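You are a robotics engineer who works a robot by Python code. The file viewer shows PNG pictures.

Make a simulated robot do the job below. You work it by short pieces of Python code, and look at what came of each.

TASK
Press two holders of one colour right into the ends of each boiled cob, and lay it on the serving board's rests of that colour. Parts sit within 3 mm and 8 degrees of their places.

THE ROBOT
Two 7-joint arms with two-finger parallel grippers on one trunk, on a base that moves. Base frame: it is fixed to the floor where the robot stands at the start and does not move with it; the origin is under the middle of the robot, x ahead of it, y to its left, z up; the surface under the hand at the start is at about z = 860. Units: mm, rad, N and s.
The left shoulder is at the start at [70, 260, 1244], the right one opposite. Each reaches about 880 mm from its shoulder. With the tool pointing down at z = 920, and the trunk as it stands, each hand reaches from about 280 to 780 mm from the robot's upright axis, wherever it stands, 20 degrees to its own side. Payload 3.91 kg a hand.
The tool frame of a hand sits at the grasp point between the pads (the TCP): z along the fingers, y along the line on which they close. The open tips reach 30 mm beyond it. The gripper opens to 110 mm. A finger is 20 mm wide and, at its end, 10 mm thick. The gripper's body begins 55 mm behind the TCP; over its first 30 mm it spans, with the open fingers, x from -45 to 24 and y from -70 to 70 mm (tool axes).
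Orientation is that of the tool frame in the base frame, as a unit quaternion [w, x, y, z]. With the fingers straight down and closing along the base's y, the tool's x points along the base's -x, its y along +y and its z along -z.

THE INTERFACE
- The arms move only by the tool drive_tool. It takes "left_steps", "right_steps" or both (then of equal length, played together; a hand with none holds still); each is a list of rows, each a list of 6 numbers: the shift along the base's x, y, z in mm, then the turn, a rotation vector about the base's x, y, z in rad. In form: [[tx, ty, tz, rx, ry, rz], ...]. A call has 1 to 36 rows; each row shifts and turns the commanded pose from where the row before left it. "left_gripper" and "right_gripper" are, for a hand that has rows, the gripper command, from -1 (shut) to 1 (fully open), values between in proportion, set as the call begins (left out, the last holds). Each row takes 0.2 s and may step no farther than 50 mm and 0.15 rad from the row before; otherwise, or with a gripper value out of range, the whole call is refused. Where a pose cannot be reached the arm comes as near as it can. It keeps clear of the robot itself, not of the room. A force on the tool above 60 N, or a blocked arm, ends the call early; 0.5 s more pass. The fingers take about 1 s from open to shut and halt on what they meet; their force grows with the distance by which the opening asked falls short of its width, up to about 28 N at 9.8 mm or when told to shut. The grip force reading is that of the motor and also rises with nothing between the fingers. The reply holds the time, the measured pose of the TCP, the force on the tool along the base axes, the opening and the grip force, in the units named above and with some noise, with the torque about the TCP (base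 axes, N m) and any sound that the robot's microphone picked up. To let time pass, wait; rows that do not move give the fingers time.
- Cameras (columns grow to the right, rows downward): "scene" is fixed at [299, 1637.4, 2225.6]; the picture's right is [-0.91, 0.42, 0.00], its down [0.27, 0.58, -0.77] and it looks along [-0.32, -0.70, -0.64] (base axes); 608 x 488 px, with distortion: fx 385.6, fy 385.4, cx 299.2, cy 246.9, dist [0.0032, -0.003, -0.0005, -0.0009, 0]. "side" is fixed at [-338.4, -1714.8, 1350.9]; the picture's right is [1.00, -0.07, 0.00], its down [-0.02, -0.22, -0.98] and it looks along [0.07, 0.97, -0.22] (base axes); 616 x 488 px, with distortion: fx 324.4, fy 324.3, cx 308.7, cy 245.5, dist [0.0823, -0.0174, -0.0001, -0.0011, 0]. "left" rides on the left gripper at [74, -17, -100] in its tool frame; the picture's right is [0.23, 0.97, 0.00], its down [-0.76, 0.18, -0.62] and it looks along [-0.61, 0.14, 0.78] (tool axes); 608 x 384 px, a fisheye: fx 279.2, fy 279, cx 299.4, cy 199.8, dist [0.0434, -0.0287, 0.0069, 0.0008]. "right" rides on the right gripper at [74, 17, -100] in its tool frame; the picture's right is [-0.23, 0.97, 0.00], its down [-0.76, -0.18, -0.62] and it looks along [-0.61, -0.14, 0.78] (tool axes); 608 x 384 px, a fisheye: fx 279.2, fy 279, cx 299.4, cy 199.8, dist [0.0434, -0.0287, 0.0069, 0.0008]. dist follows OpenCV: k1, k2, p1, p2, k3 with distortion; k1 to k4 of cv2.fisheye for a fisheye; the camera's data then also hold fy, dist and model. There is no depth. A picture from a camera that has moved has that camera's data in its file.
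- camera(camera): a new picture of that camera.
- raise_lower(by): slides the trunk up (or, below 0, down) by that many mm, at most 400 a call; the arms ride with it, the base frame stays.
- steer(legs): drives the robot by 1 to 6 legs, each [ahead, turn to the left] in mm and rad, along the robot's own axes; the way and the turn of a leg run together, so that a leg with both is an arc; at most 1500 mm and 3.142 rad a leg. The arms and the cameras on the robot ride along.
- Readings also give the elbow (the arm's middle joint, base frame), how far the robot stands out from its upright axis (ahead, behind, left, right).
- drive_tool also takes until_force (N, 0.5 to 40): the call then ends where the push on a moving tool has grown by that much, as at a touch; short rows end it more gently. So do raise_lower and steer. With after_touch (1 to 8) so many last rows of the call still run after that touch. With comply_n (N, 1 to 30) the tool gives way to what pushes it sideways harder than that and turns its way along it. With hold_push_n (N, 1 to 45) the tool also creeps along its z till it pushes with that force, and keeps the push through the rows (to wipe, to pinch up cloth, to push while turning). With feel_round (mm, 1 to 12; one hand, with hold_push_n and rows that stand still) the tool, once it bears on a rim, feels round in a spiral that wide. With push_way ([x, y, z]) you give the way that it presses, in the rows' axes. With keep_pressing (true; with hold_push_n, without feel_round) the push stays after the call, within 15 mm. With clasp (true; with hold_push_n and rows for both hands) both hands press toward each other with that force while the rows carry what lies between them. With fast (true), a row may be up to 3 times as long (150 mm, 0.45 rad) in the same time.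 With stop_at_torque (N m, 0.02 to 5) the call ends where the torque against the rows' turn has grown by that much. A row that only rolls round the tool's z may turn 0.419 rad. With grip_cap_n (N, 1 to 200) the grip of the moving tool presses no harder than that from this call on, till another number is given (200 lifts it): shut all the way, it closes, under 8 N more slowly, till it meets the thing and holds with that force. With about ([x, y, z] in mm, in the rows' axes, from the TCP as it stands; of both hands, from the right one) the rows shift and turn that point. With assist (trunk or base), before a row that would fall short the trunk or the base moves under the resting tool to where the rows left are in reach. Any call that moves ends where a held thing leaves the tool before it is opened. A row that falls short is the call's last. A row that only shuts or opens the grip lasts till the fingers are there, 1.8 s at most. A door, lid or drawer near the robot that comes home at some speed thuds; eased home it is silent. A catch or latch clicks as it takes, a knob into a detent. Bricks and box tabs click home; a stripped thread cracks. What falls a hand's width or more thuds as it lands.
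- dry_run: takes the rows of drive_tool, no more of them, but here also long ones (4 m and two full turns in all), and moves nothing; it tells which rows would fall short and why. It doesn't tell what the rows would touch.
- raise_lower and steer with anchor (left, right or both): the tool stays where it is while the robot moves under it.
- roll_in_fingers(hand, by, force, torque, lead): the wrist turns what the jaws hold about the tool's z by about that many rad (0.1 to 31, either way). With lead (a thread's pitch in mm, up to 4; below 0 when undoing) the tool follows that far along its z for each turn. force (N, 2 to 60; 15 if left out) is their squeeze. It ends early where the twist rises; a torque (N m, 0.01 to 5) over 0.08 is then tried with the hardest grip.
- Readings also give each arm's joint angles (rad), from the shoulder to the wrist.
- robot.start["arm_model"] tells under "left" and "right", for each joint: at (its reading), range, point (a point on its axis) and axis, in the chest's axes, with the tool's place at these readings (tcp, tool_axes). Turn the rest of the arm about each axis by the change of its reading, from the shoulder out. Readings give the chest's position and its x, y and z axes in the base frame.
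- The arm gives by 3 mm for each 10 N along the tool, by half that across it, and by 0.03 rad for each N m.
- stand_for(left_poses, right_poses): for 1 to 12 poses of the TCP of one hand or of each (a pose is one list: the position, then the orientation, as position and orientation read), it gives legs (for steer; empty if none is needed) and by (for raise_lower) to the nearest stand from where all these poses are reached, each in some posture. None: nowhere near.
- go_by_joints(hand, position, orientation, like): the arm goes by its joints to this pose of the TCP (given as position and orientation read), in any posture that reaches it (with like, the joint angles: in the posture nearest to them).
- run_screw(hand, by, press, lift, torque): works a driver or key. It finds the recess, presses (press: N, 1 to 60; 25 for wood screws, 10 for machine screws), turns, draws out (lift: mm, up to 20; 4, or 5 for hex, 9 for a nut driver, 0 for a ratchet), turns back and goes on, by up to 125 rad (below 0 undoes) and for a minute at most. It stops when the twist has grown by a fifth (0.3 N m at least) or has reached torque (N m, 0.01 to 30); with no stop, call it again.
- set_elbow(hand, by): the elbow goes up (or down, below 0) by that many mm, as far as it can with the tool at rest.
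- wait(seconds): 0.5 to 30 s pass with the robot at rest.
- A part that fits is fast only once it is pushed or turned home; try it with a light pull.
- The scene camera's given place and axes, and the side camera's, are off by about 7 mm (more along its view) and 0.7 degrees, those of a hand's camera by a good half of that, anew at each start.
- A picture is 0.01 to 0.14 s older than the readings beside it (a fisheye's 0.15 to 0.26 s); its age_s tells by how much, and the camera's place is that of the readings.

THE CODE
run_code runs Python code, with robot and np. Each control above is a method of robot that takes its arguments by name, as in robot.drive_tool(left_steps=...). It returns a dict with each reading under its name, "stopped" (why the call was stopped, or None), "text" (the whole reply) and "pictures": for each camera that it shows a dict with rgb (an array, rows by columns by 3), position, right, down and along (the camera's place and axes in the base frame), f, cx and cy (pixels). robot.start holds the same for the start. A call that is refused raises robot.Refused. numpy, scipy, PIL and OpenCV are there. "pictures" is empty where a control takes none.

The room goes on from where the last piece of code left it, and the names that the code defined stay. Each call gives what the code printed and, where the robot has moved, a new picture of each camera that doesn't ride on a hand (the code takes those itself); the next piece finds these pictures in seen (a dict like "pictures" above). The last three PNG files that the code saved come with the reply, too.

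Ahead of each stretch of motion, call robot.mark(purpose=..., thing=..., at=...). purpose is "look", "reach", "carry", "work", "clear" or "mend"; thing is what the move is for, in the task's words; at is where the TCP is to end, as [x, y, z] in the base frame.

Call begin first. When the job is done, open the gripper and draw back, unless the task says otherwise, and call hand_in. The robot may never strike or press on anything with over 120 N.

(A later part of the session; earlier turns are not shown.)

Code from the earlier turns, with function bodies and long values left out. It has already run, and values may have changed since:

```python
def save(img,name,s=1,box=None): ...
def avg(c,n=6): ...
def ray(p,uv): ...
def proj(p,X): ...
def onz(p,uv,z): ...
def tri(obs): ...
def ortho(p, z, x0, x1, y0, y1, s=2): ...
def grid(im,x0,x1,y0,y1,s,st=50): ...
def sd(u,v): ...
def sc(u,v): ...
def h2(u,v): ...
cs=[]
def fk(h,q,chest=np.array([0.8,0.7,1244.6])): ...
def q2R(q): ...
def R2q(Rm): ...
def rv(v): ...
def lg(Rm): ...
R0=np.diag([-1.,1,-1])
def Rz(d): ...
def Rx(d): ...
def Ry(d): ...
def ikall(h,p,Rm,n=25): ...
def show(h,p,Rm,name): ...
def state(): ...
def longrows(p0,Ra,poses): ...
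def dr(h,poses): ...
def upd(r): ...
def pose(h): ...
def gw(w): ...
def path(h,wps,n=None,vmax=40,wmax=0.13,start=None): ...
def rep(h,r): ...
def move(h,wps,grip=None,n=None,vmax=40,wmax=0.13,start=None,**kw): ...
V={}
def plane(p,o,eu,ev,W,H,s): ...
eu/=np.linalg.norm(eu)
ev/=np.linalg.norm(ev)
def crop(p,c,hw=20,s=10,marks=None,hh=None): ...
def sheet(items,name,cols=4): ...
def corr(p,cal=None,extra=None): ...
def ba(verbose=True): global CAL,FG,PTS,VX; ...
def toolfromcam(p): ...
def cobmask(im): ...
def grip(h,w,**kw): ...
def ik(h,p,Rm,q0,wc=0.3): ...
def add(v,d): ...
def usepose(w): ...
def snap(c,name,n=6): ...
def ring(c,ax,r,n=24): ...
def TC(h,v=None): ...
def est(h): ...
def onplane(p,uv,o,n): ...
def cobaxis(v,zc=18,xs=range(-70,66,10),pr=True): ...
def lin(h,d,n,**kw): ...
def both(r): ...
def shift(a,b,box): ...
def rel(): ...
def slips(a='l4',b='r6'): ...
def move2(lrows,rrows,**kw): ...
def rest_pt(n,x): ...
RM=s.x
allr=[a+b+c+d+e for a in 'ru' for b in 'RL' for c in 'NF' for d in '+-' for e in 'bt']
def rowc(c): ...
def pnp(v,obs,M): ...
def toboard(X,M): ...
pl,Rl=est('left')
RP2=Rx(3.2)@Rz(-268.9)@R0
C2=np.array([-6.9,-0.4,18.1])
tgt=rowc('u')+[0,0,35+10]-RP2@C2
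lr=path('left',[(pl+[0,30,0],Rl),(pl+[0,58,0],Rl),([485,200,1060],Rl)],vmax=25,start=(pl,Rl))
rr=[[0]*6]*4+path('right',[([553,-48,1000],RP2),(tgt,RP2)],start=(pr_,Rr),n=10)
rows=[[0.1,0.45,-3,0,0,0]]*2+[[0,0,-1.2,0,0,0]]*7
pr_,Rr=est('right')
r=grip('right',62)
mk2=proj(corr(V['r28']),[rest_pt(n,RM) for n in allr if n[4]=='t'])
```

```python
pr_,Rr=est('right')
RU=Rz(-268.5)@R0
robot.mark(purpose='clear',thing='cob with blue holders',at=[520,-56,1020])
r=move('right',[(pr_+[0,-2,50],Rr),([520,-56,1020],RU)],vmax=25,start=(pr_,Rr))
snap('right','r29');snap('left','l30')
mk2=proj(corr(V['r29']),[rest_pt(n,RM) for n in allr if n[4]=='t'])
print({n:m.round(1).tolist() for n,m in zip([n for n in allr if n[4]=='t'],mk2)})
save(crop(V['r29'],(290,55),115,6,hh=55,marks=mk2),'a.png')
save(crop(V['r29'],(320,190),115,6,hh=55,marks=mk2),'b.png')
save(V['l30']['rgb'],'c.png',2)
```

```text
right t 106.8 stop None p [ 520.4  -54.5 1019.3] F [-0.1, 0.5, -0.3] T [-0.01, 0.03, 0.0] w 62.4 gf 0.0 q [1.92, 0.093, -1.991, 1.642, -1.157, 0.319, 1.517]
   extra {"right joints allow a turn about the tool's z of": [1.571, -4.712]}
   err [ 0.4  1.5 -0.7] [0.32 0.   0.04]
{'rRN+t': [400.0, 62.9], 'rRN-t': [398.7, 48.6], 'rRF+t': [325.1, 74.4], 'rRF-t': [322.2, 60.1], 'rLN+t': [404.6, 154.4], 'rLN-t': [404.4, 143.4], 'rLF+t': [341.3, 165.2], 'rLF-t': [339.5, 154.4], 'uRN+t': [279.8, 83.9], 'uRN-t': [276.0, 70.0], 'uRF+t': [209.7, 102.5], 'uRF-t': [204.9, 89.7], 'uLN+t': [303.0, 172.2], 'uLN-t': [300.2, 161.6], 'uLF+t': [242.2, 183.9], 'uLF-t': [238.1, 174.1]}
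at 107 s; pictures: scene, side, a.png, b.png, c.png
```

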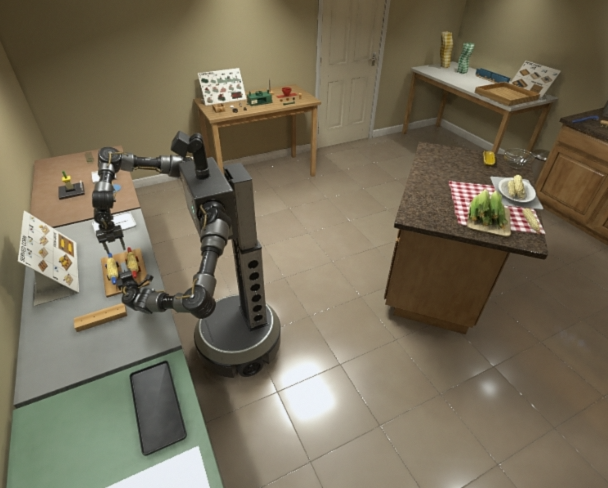

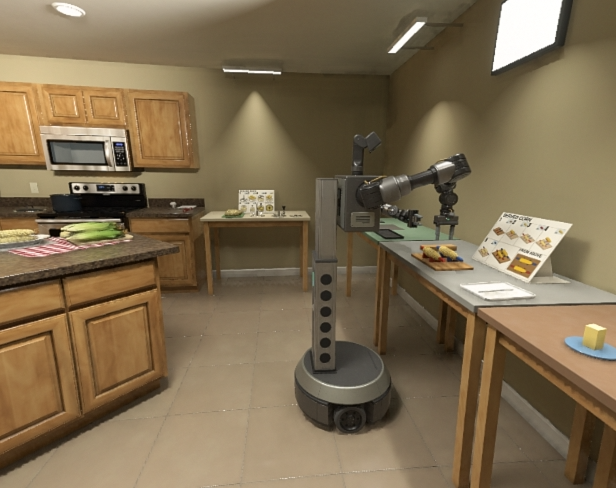

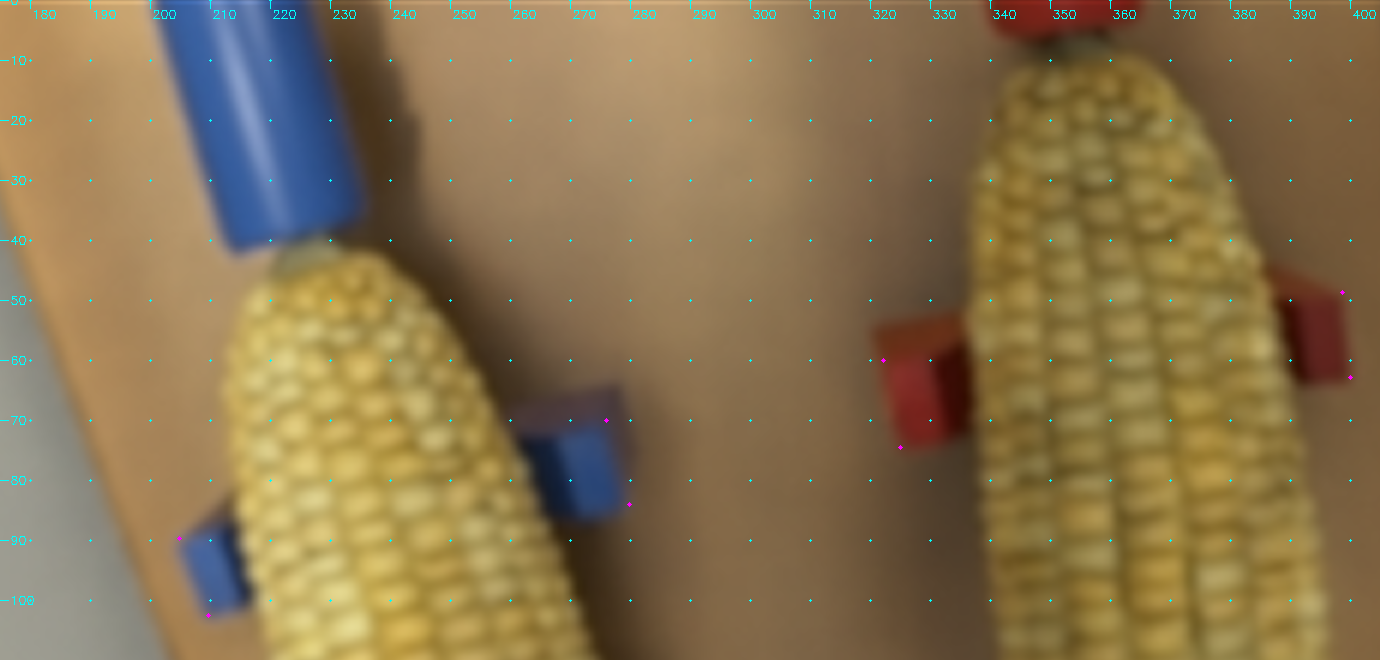

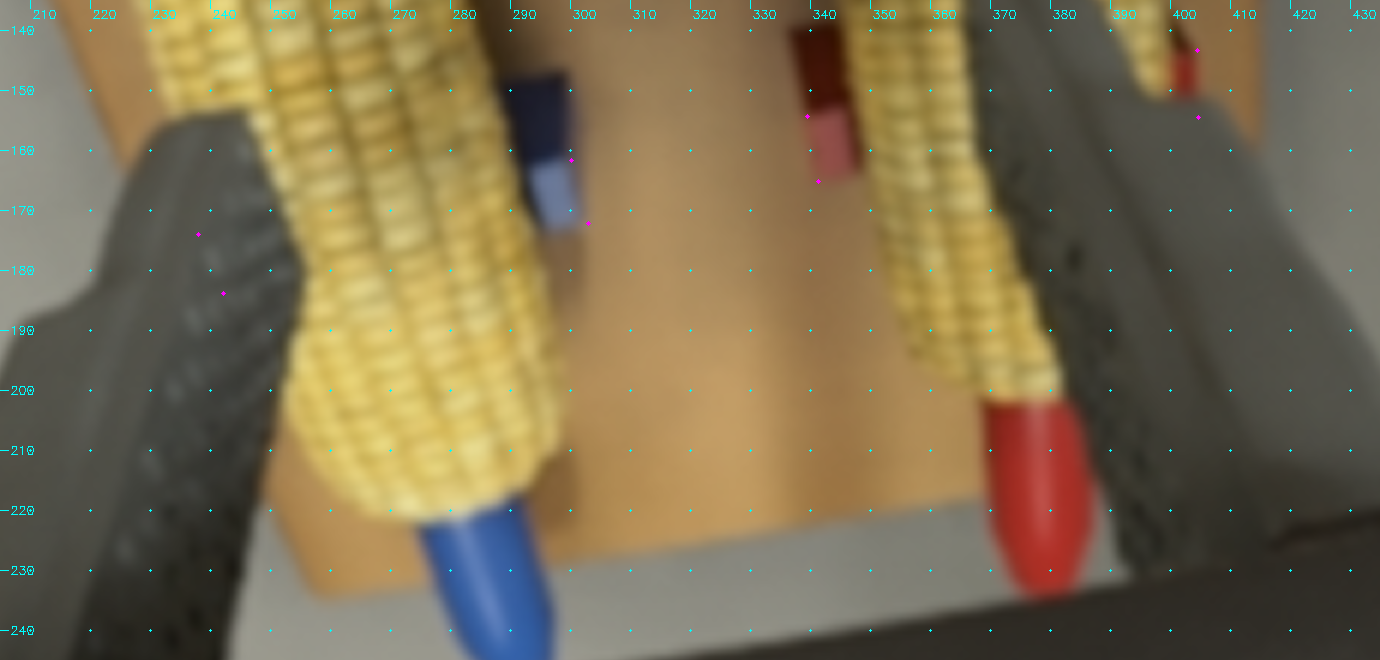

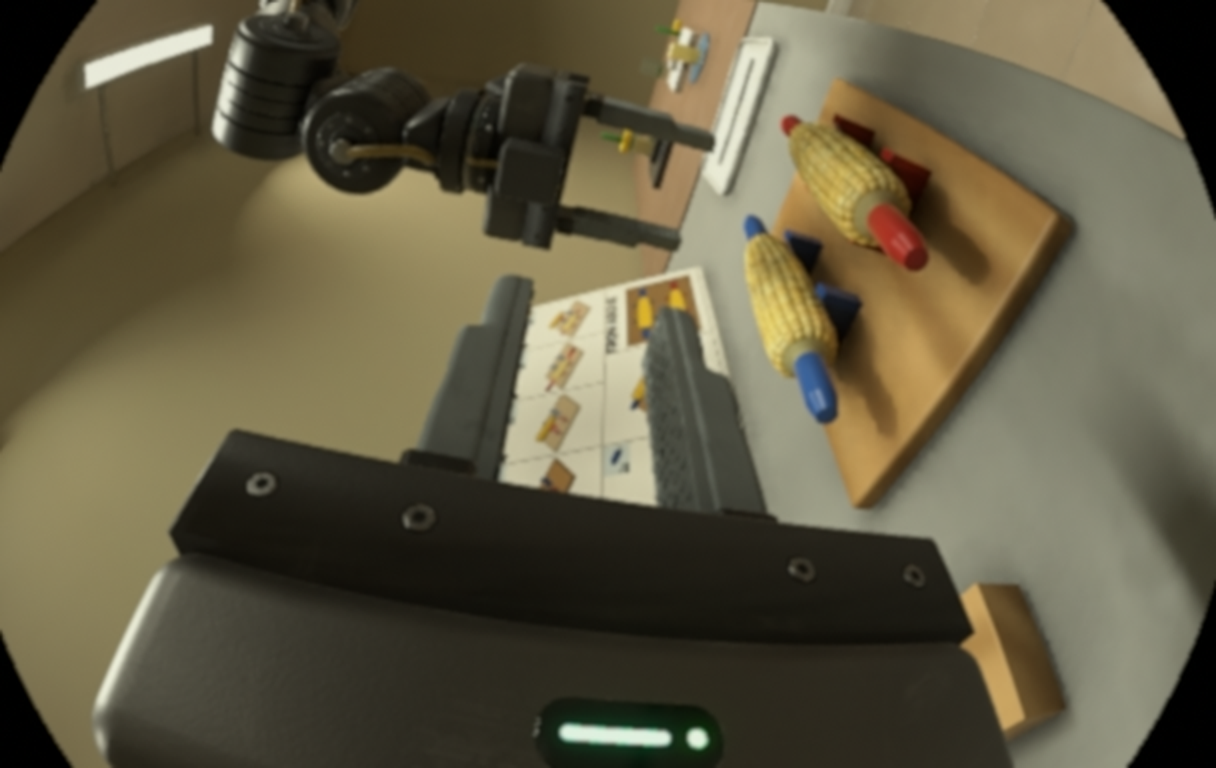

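```python
o29={'rRN+t':(400,63.7),'rRN-t':(398.5,49),'rRF+t':(325,75.3),'rRF-t':(322,60.3),'rRF-b':(320.3,54),'uRN+t':(278.8,85.5),'uRN-t':(275.5,70.5),'uRN-b':(278.5,63.7),'uRF+t':(209.3,103.5),'uRF-t':(204.5,90),'uLN-t':(299.8,161.5),'uLN+t':(302.3,172.8),'rLF-t':(339.3,153.7),'rLF+t':(341.5,165.5),'rLF-b':(336.3,140),'uLN-b':(299.7,146.5)}
for M in [RM,np.r_[RM[:2],877,RM[3],96,84,60,12,30]]:
    p=pnp('r29',o29,M)
    print('blue tip face',toboard(onz(p,(224.5,39.7),916),M),'red tip face',toboard(onz(p,(353,5.8),916),M),'corner',toboard(onz(p,(257.5,235.5),M[2]-1.5),M))
    print('blunt silhouettes',toboard(onz(p,[(279,221.5),(375,202.3)],931),M))
# the card's top view, measured along both cobs
im=plane(corr(V['r1']),cs[2]+[11,-10,-2]-eu*190-ev*130,eu,ev,200,140,6);save(im,'a.png')
```

```text
pnp [ 0.38 -1.61 -0.38 -5.32 -0.83  0.18] rms 0.40452759136516847
blue tip face [[ 46.11 -82.15  38.31]] red tip face [[-46.3  -85.31  38.31]] corner [[ 98.79 148.52  -1.5 ]]
blunt silhouettes [[ 48.17  81.35  53.31]
 [-42.51  77.53  53.31]]
pnp [ 0.87  0.48 -0.49  2.67 -2.61 -0.89] rms 0.30600637118612095
blue tip face [[ 46.41 -82.2   39.  ]] red tip face [[-46.6  -85.35  39.  ]] corner [[ 98.85 148.21  -1.5 ]]
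blunt silhouettes [[ 48.14  81.37  54.  ]
 [-42.53  77.59  54.  ]]
at 107 s; pictures: a.png
```

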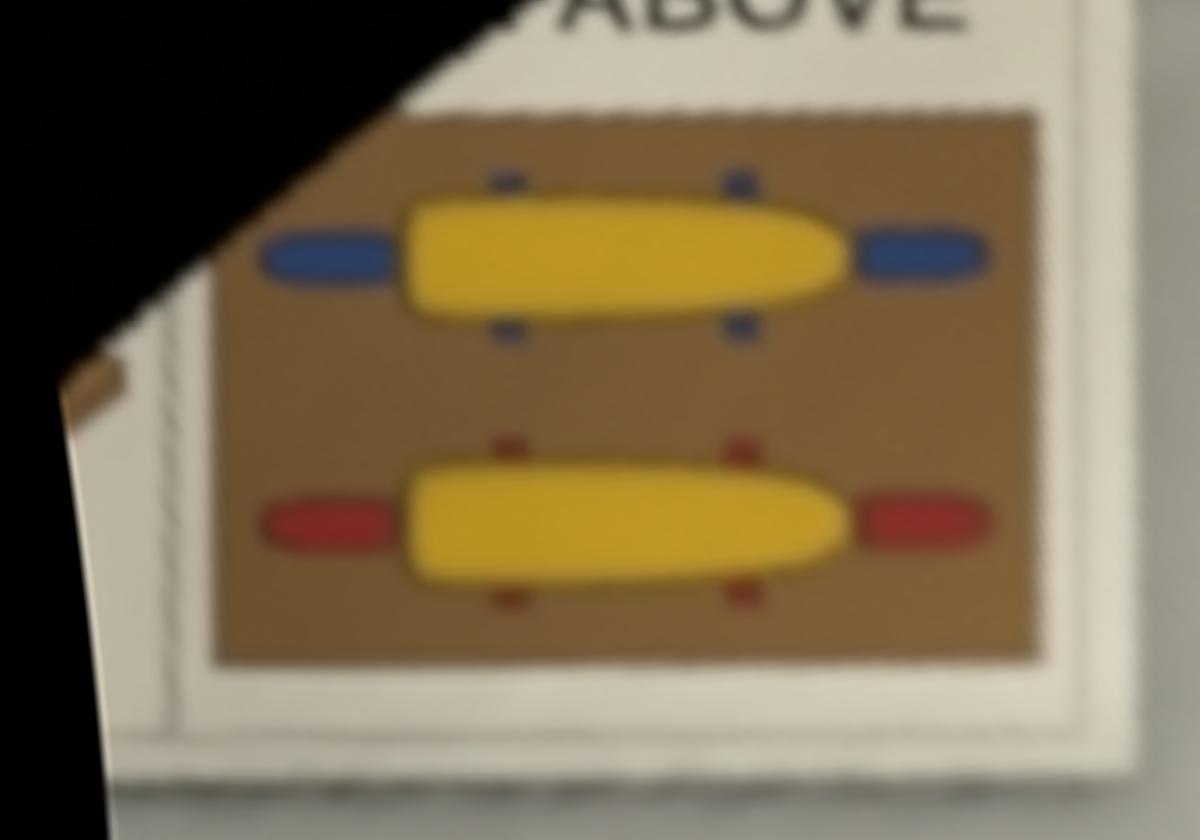

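```python
RG=Rz(-268.6)@R0
robot.mark(purpose='mend',thing='cob with red holders',at=[470.9,-51,930.5])
r=move('right',[([472,-51.5,980],RG),([470.9,-51,930.5],RG)],vmax=22,start=est('right'))
snap('right','r30');print(est('right')[0])
mk2=proj(corr(V['r30']),[rest_pt(n,RM) for n in allr if n[4]=='t'])
save(crop(V['r30'],(295,70),115,6,hh=70,marks=mk2),'a.png')
save(cobaxis('r30',xs=range(-50,76,10)),'b.png')
```

```text
right t 108.7 stop None p [469.5 -52.3 931. ] F [0.3, 1.1, 1.1] T [0.0, -0.02, 0.0] w 62.4 gf 0.1 q [1.758, 0.082, -2.03, 1.784, -1.098, 0.094, 1.66]
   extra {"right joints allow a turn about the tool's z of": [1.396, -4.887]}
   err [-1.4 -1.3  0.5] [ 0.08  0.24 -0.19]
[469.78 -51.78 931.07]
[[-50.   -40.   -30.   -20.   -10.     0.    10.    20.    30.    40.
   50.    60.    70.  ]
 [ -1.75  -1.88  -6.75  -3.5   -4.75  -2.    -1.88  -1.88  -1.    -1.38
   -1.    -1.    -1.88]
 [ 45.5   46.25  36.5   41.5   37.    40.    42.75  40.25  38.    35.25
   33.    26.5    8.25]]
at 109 s; pictures: scene, side, a.png, b.png
```

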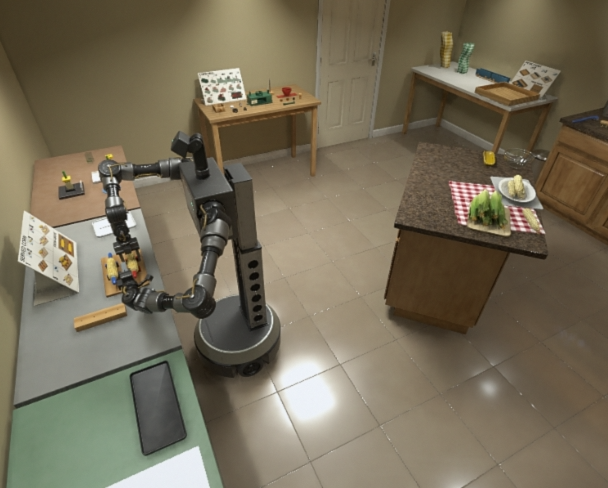

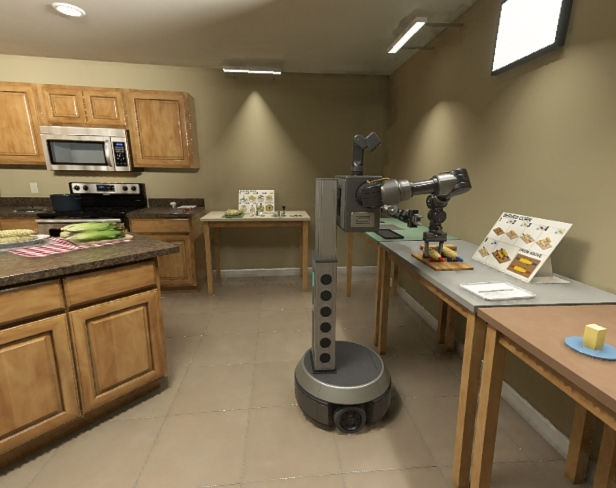

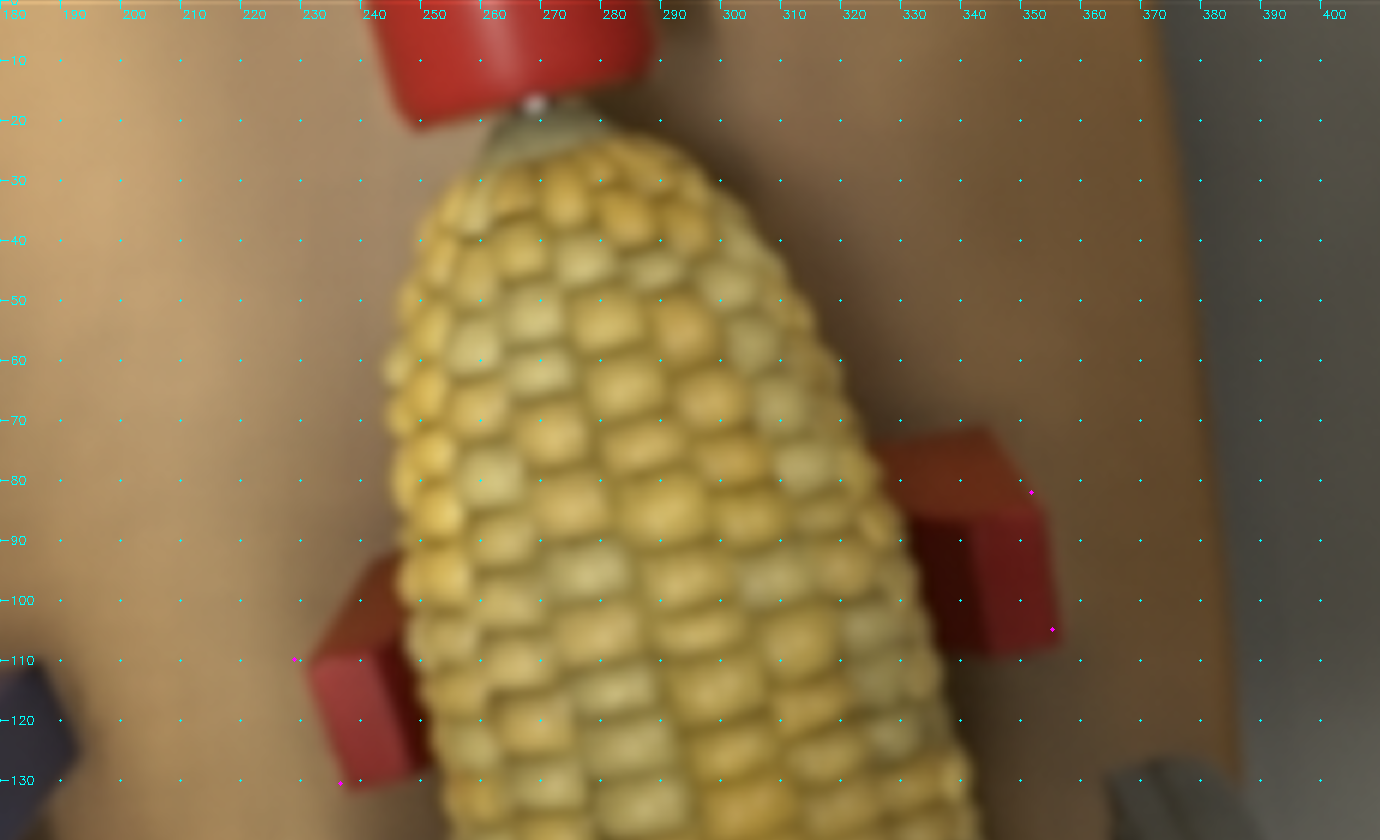

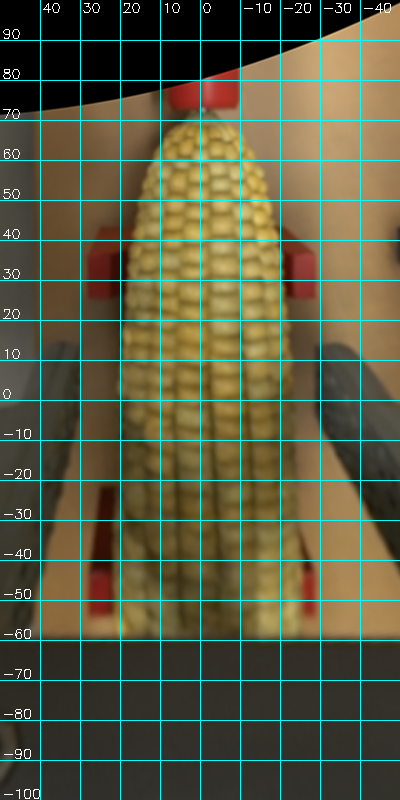

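```python
def tipoff(v,face,corners):
    p=corr(V[v]);c=toboard(onz(p,corners,RM[2]+RM[8]),RM);f=toboard(onz(p,face,914),RM)[0]
    print('rest',c.mean(0),'len',np.ptp(c[:,0]),'face',f);return f[1]-c[:,1].mean()-42.1
C30=np.array([(353.7,83.3),(357,107),(231,110.5),(238.7,132.5)]);F30=np.array([268.7,16.3])
t0=tipoff('r30',F30,C30);print('tip face',t0,'centre',(t0+81.7)/2)
dy=-(t0+81.7)/2-0.2;goal=t0+dy
robot.mark(purpose='mend',thing='cob with red holders',at=[470,-51.8+dy,931])
r=grip('right',0)
r=upd(robot.drive_tool(right_steps=[[0,0,2.5,0,0,0],[0.2,dy,1.5,0,0,0],[0]*6]));both(r)
def track(v):
    a=shift('r30',v,(238,0,295,30));b=shift('r30',v,(337,66,365,115));c=shift('r30',v,(222,100,247,138));print(*a,'|',*b,'|',*c)
    t=tipoff(v,F30+a[:2],C30+np.array([b[:2],b[:2],c[:2],c[:2]]));print('tip face',t,'goal',goal);return t
snap('right','r31');print(est('right')[0]);t1=track('r31')
save(crop(V['r31'],(295,70),115,6,hh=70),'a.png')
```

```text
rest [-48.38 -41.19  29.24] len 59.743692472006344 face [-48.86 -85.13  36.31]
tip face -86.04212056335425 centre -2.1710602816771214
right t 110.0 stop None p [470.3 -51.8 930.2] F [1.3, 0.2, 0.2] T [0.0, 0.01, -0.02] w 41.9 gf 27.7 q [1.756, 0.08, -2.03, 1.78, -1.1, 0.093, 1.662]
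   extra {'left_mean force': [-0.03, -0.05, -0.24], 'right_mean force': [0.84, 0.19, 0.08], "right joints allow a turn about the tool's z of": [1.396, -4.887]}
t 110.7 stop: None {}
   left [484.7, 199.2, 1060.3] F [-0.9, 0.2, -0.1] T [0.02, -0.04, -0.02] w 33.5
   right [469.3, -49.3, 933.4] F [-0.6, -0.4, -2.2] T [-0.01, 0.01, 0.01] w 41.9
[469.13 -49.81 933.94]
0.4 -0.6 0.95 | -1.4 -1.9 0.95 | -0.4 -1.6 0.98
rest [-48.49 -39.28  29.24] len 60.54652296584817 face [-49.51 -83.44  36.31]
tip face -86.26052126447162 goal -84.07106028167712
at 111 s; pictures: scene, side, a.png
```

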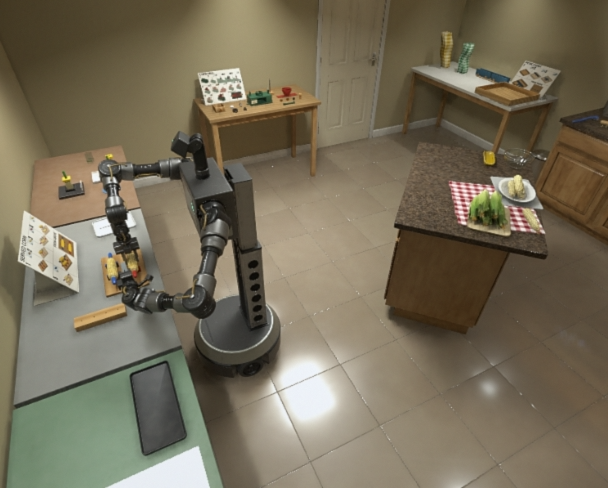

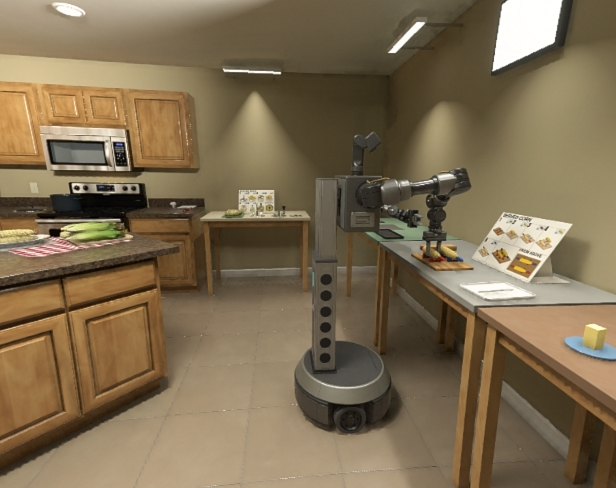

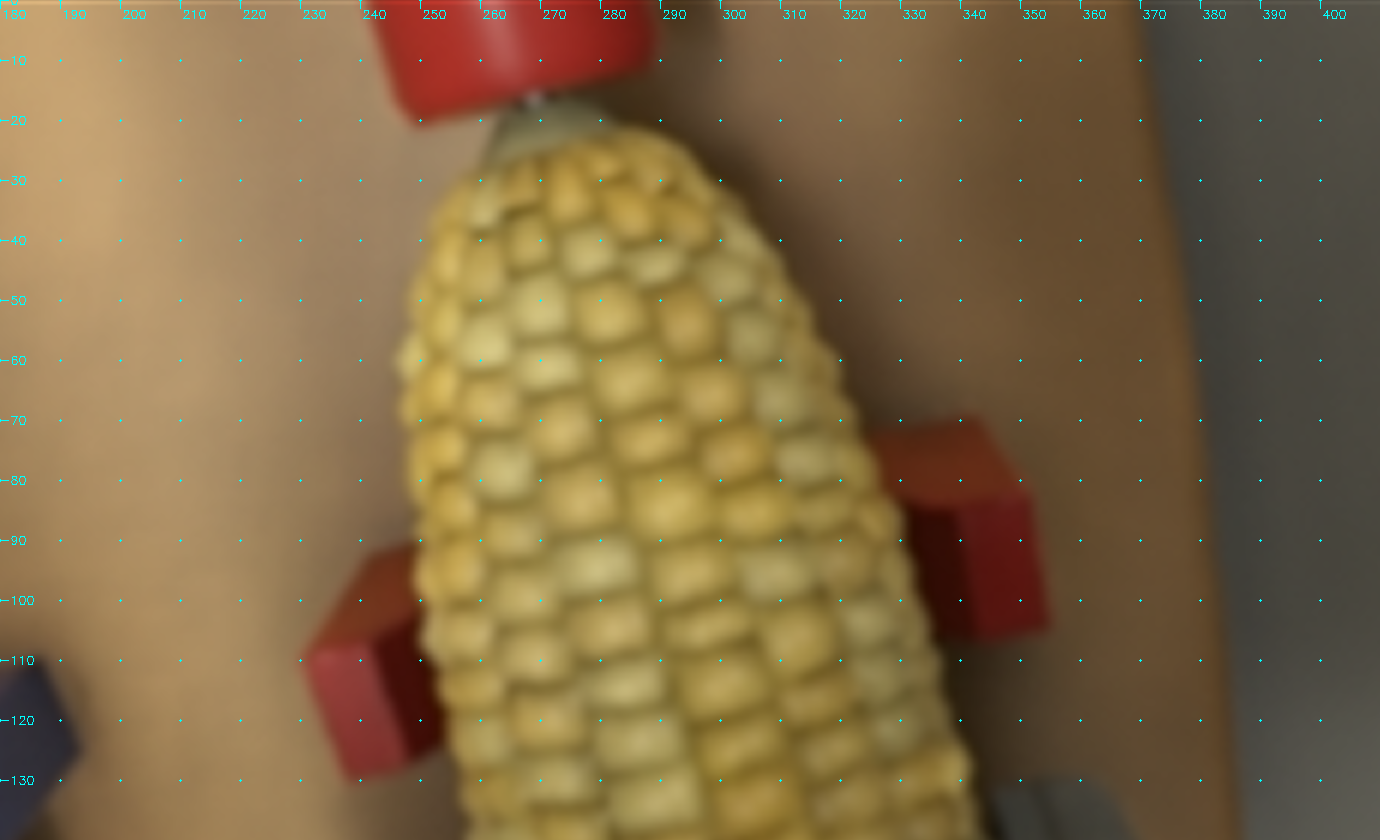

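```python
r=upd(robot.wait(seconds=0.5));both(r)
snap('right','r32');print(est('right')[0]);t1=track('r32')
```

```text
t 111.2 stop: None {'left_mean force': [-0.19, 0.23, -0.08], 'right_mean force': [0.05, 0.12, -2.46]}
   left [484.7, 199.1, 1060.3] F [0.3, 0.6, -0.2] T [0.01, 0.0, 0.01] w 33.5
   right [469.4, -49.5, 933.3] F [0.6, 0.2, -2.4] T [-0.05, 0.0, 0.0] w 41.9
[469.24 -50.01 933.84]
0.4 -0.6 0.95 | -2.4 -6.2 0.96 | -0.4 -5.2 0.98
rest [-48.62 -41.55  29.24] len 59.690435217213434 face [-49.39 -83.63  36.31]
tip face -84.18146423828787 goal -84.07106028167712
at 111 s; pictures: scene, side
```

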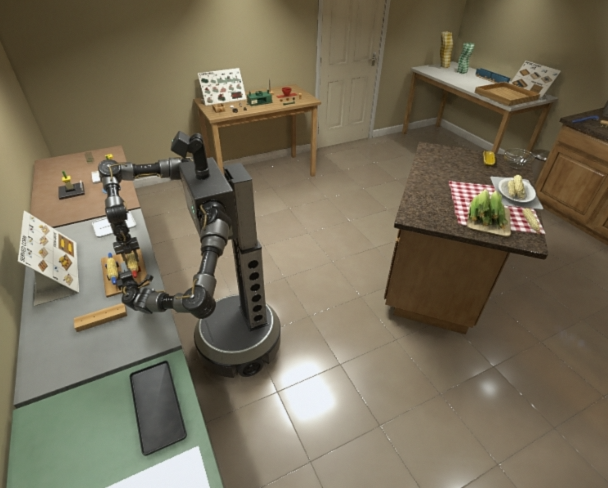

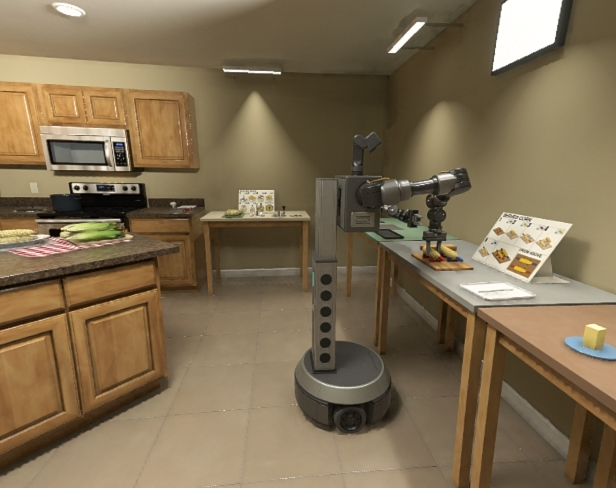

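```python
robot.mark(purpose='mend',thing='cob with red holders',at=[470,-50,930.5])
r=upd(robot.drive_tool(right_steps=[[0.4,0,-2.2,0,0,0],[0,0,-1.7,0,0,0],[0]*6,[0]*6]));both(r)
snap('right','r33');print(est('right')[0]);t1=track('r33')
if abs(t1-goal)<1.0:
    robot.mark(purpose='clear',thing='cob with red holders',at=[490,-70,1060])
    r=grip('right',66)
    snap('right','r34');t1=track('r34')
```

```text
t 112.1 stop: None {'left_mean force': [-0.11, -0.01, 0.15], 'right_mean force': [0.81, -0.13, -0.43]}
   left [484.7, 199.1, 1060.3] F [0.1, 0.2, 0.4] T [0.01, 0.01, 0.0] w 33.5
   right [469.9, -50.8, 929.3] F [0.5, -0.4, -0.1] T [0.01, -0.04, -0.03] w 41.9
[470.38 -50.3  929.95]
0.4 -0.6 0.96 | 0.4 -4.4 0.93 | -0.6 -3.4 0.96
rest [-48.28 -42.05  29.24] len 59.461008909872916 face [-48.76 -83.86  36.31]
tip face -83.90887090495443 goal -84.07106028167712
right t 112.9 stop None p [469.9 -51.2 929.6] F [0.2, -0.5, 0.3] T [0.02, 0.01, 0.03] w 66.1 gf 0.2 q [1.754, 0.079, -2.026, 1.778, -1.101, 0.093, 1.658]
   extra {'left_mean force': [0.04, 0.16, 0.08], 'right_mean force': [0.45, -0.11, -0.43], "right joints allow a turn about the tool's z of": [1.396, -4.887]}
0.1 -0.6 0.95 | 0.6 -3.6 0.98 | -0.6 -3.2 0.99
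rest [-48.45 -41.76  29.24] len 59.61572112997595 face [-48.57 -83.97  36.31]
tip face -84.31183189372858 goal -84.07106028167712
at 113 s; pictures: scene, side
```

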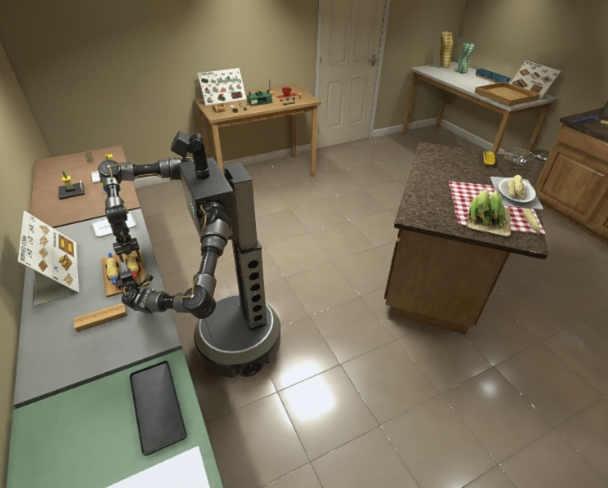

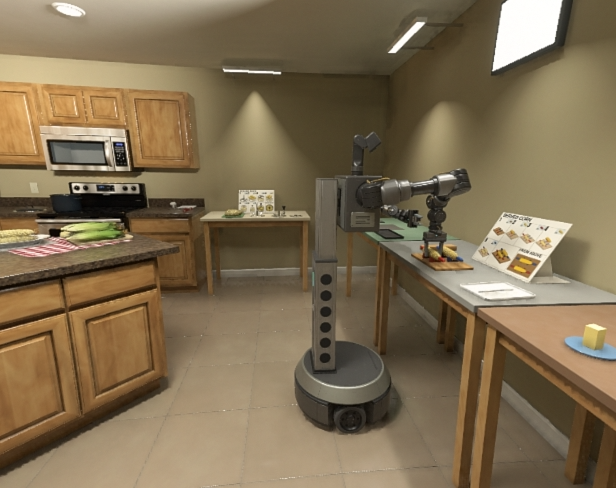

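```python
pr_,Rr=est('right')
robot.mark(purpose='clear',thing='cob with red holders',at=[512,-90,1075])
rr=path('right',[(pr_+[0,0,55],Rr),([512,-90,1075],RG)],vmax=28,start=(pr_,Rr))+[[0]*6]*2
r=move2([[0]*6],rr,left_gripper=1,right_gripper=gw(88))
snap('right','r35');snap('left','l31')
mk2=proj(corr(V['r35']),[rest_pt(n,RM) for n in allr if n[4]=='t'])
ideal=proj(corr(V['r35']),[rowc(c)+Rz(RM[3])@[0,-84,915-RM[2]] for c in 'ru'])
save(crop(V['r35'],(300,120),100,5,hh=120,marks=np.vstack([mk2,ideal])),'a.png')
save(V['l31']['rgb'],'b.png',2)
```

```text
t 115.0 stop: None {'left_mean force': [-0.04, 0.4, 0.18], 'right_mean force': [-0.07, 0.09, 0.16]}
   left [484.5, 199.1, 1060.5] F [0.0, -0.2, -0.1] T [-0.01, 0.0, -0.01] w 110.3
   right [512.3, -88.2, 1076.6] F [0.6, 0.5, -0.1] T [-0.05, -0.02, 0.0] w 88.0
at 115 s; pictures: scene, side, a.png, b.png
```

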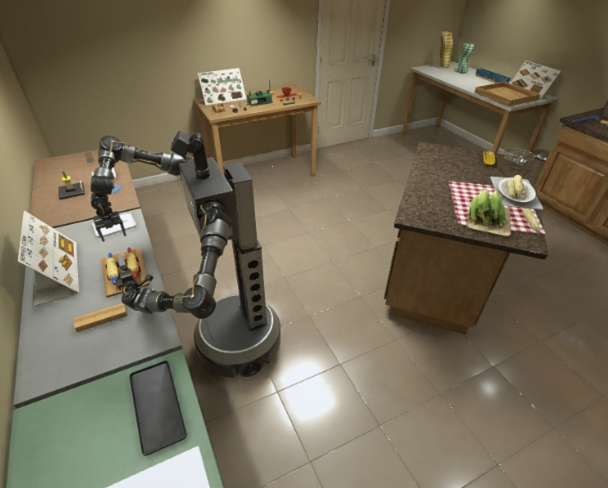

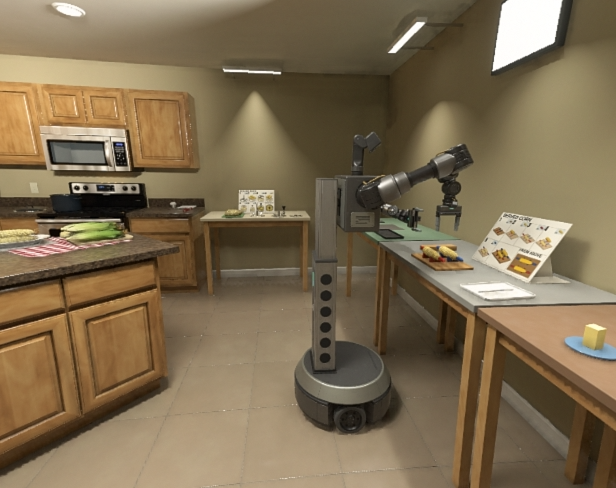

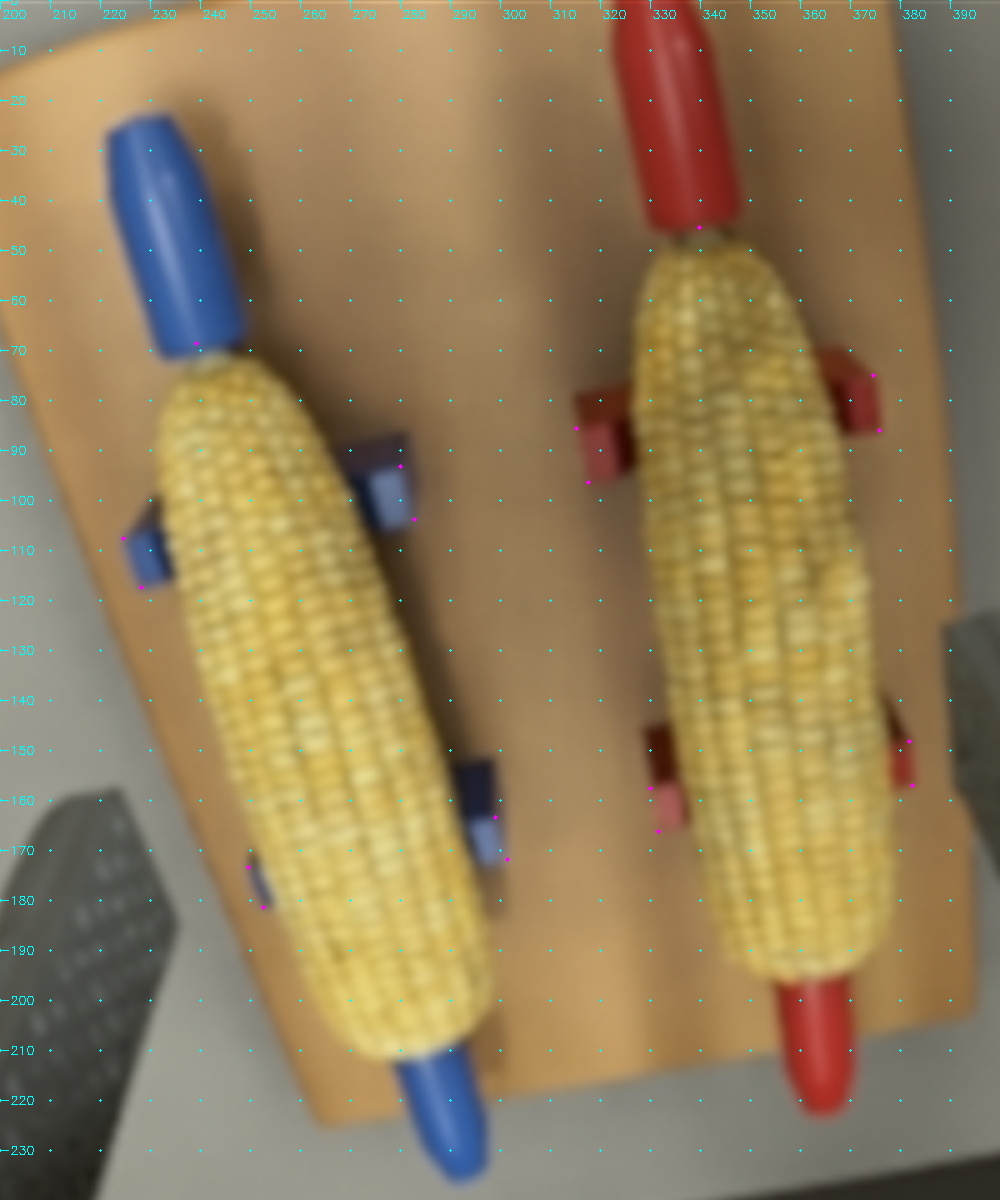

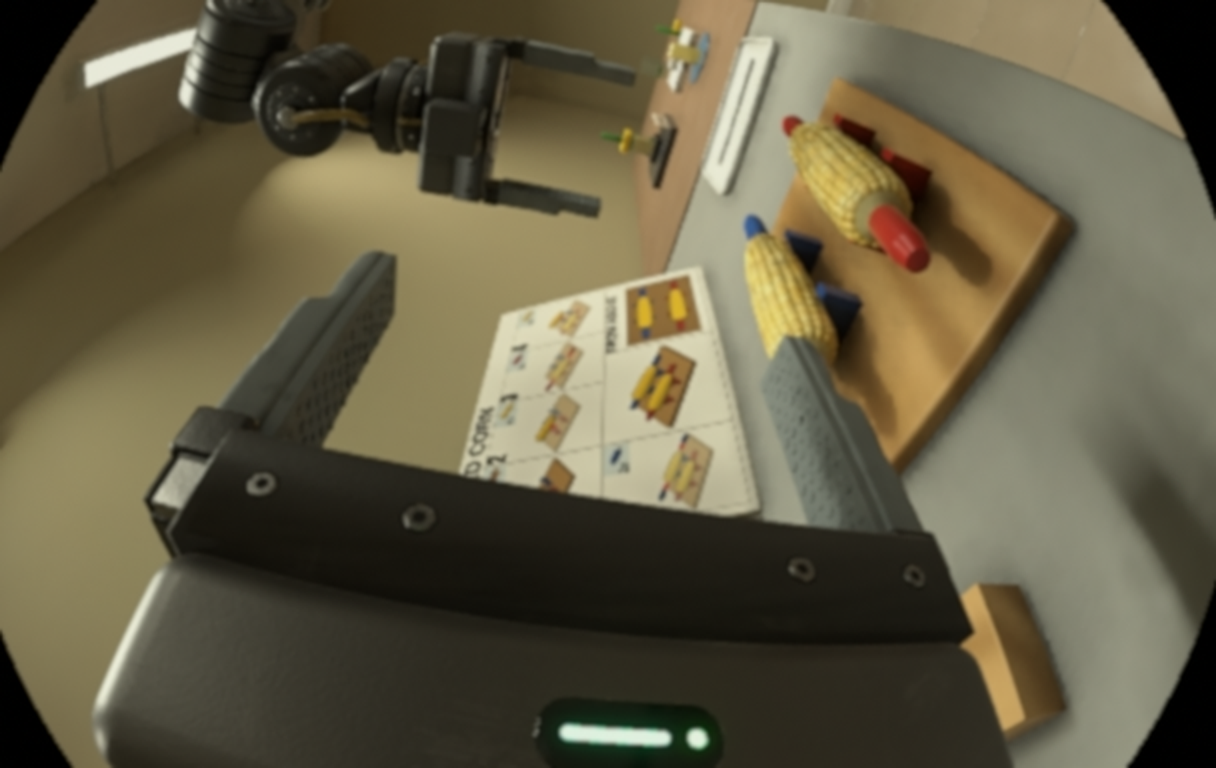

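Request:
hand_in()

```text
Handed in.
```

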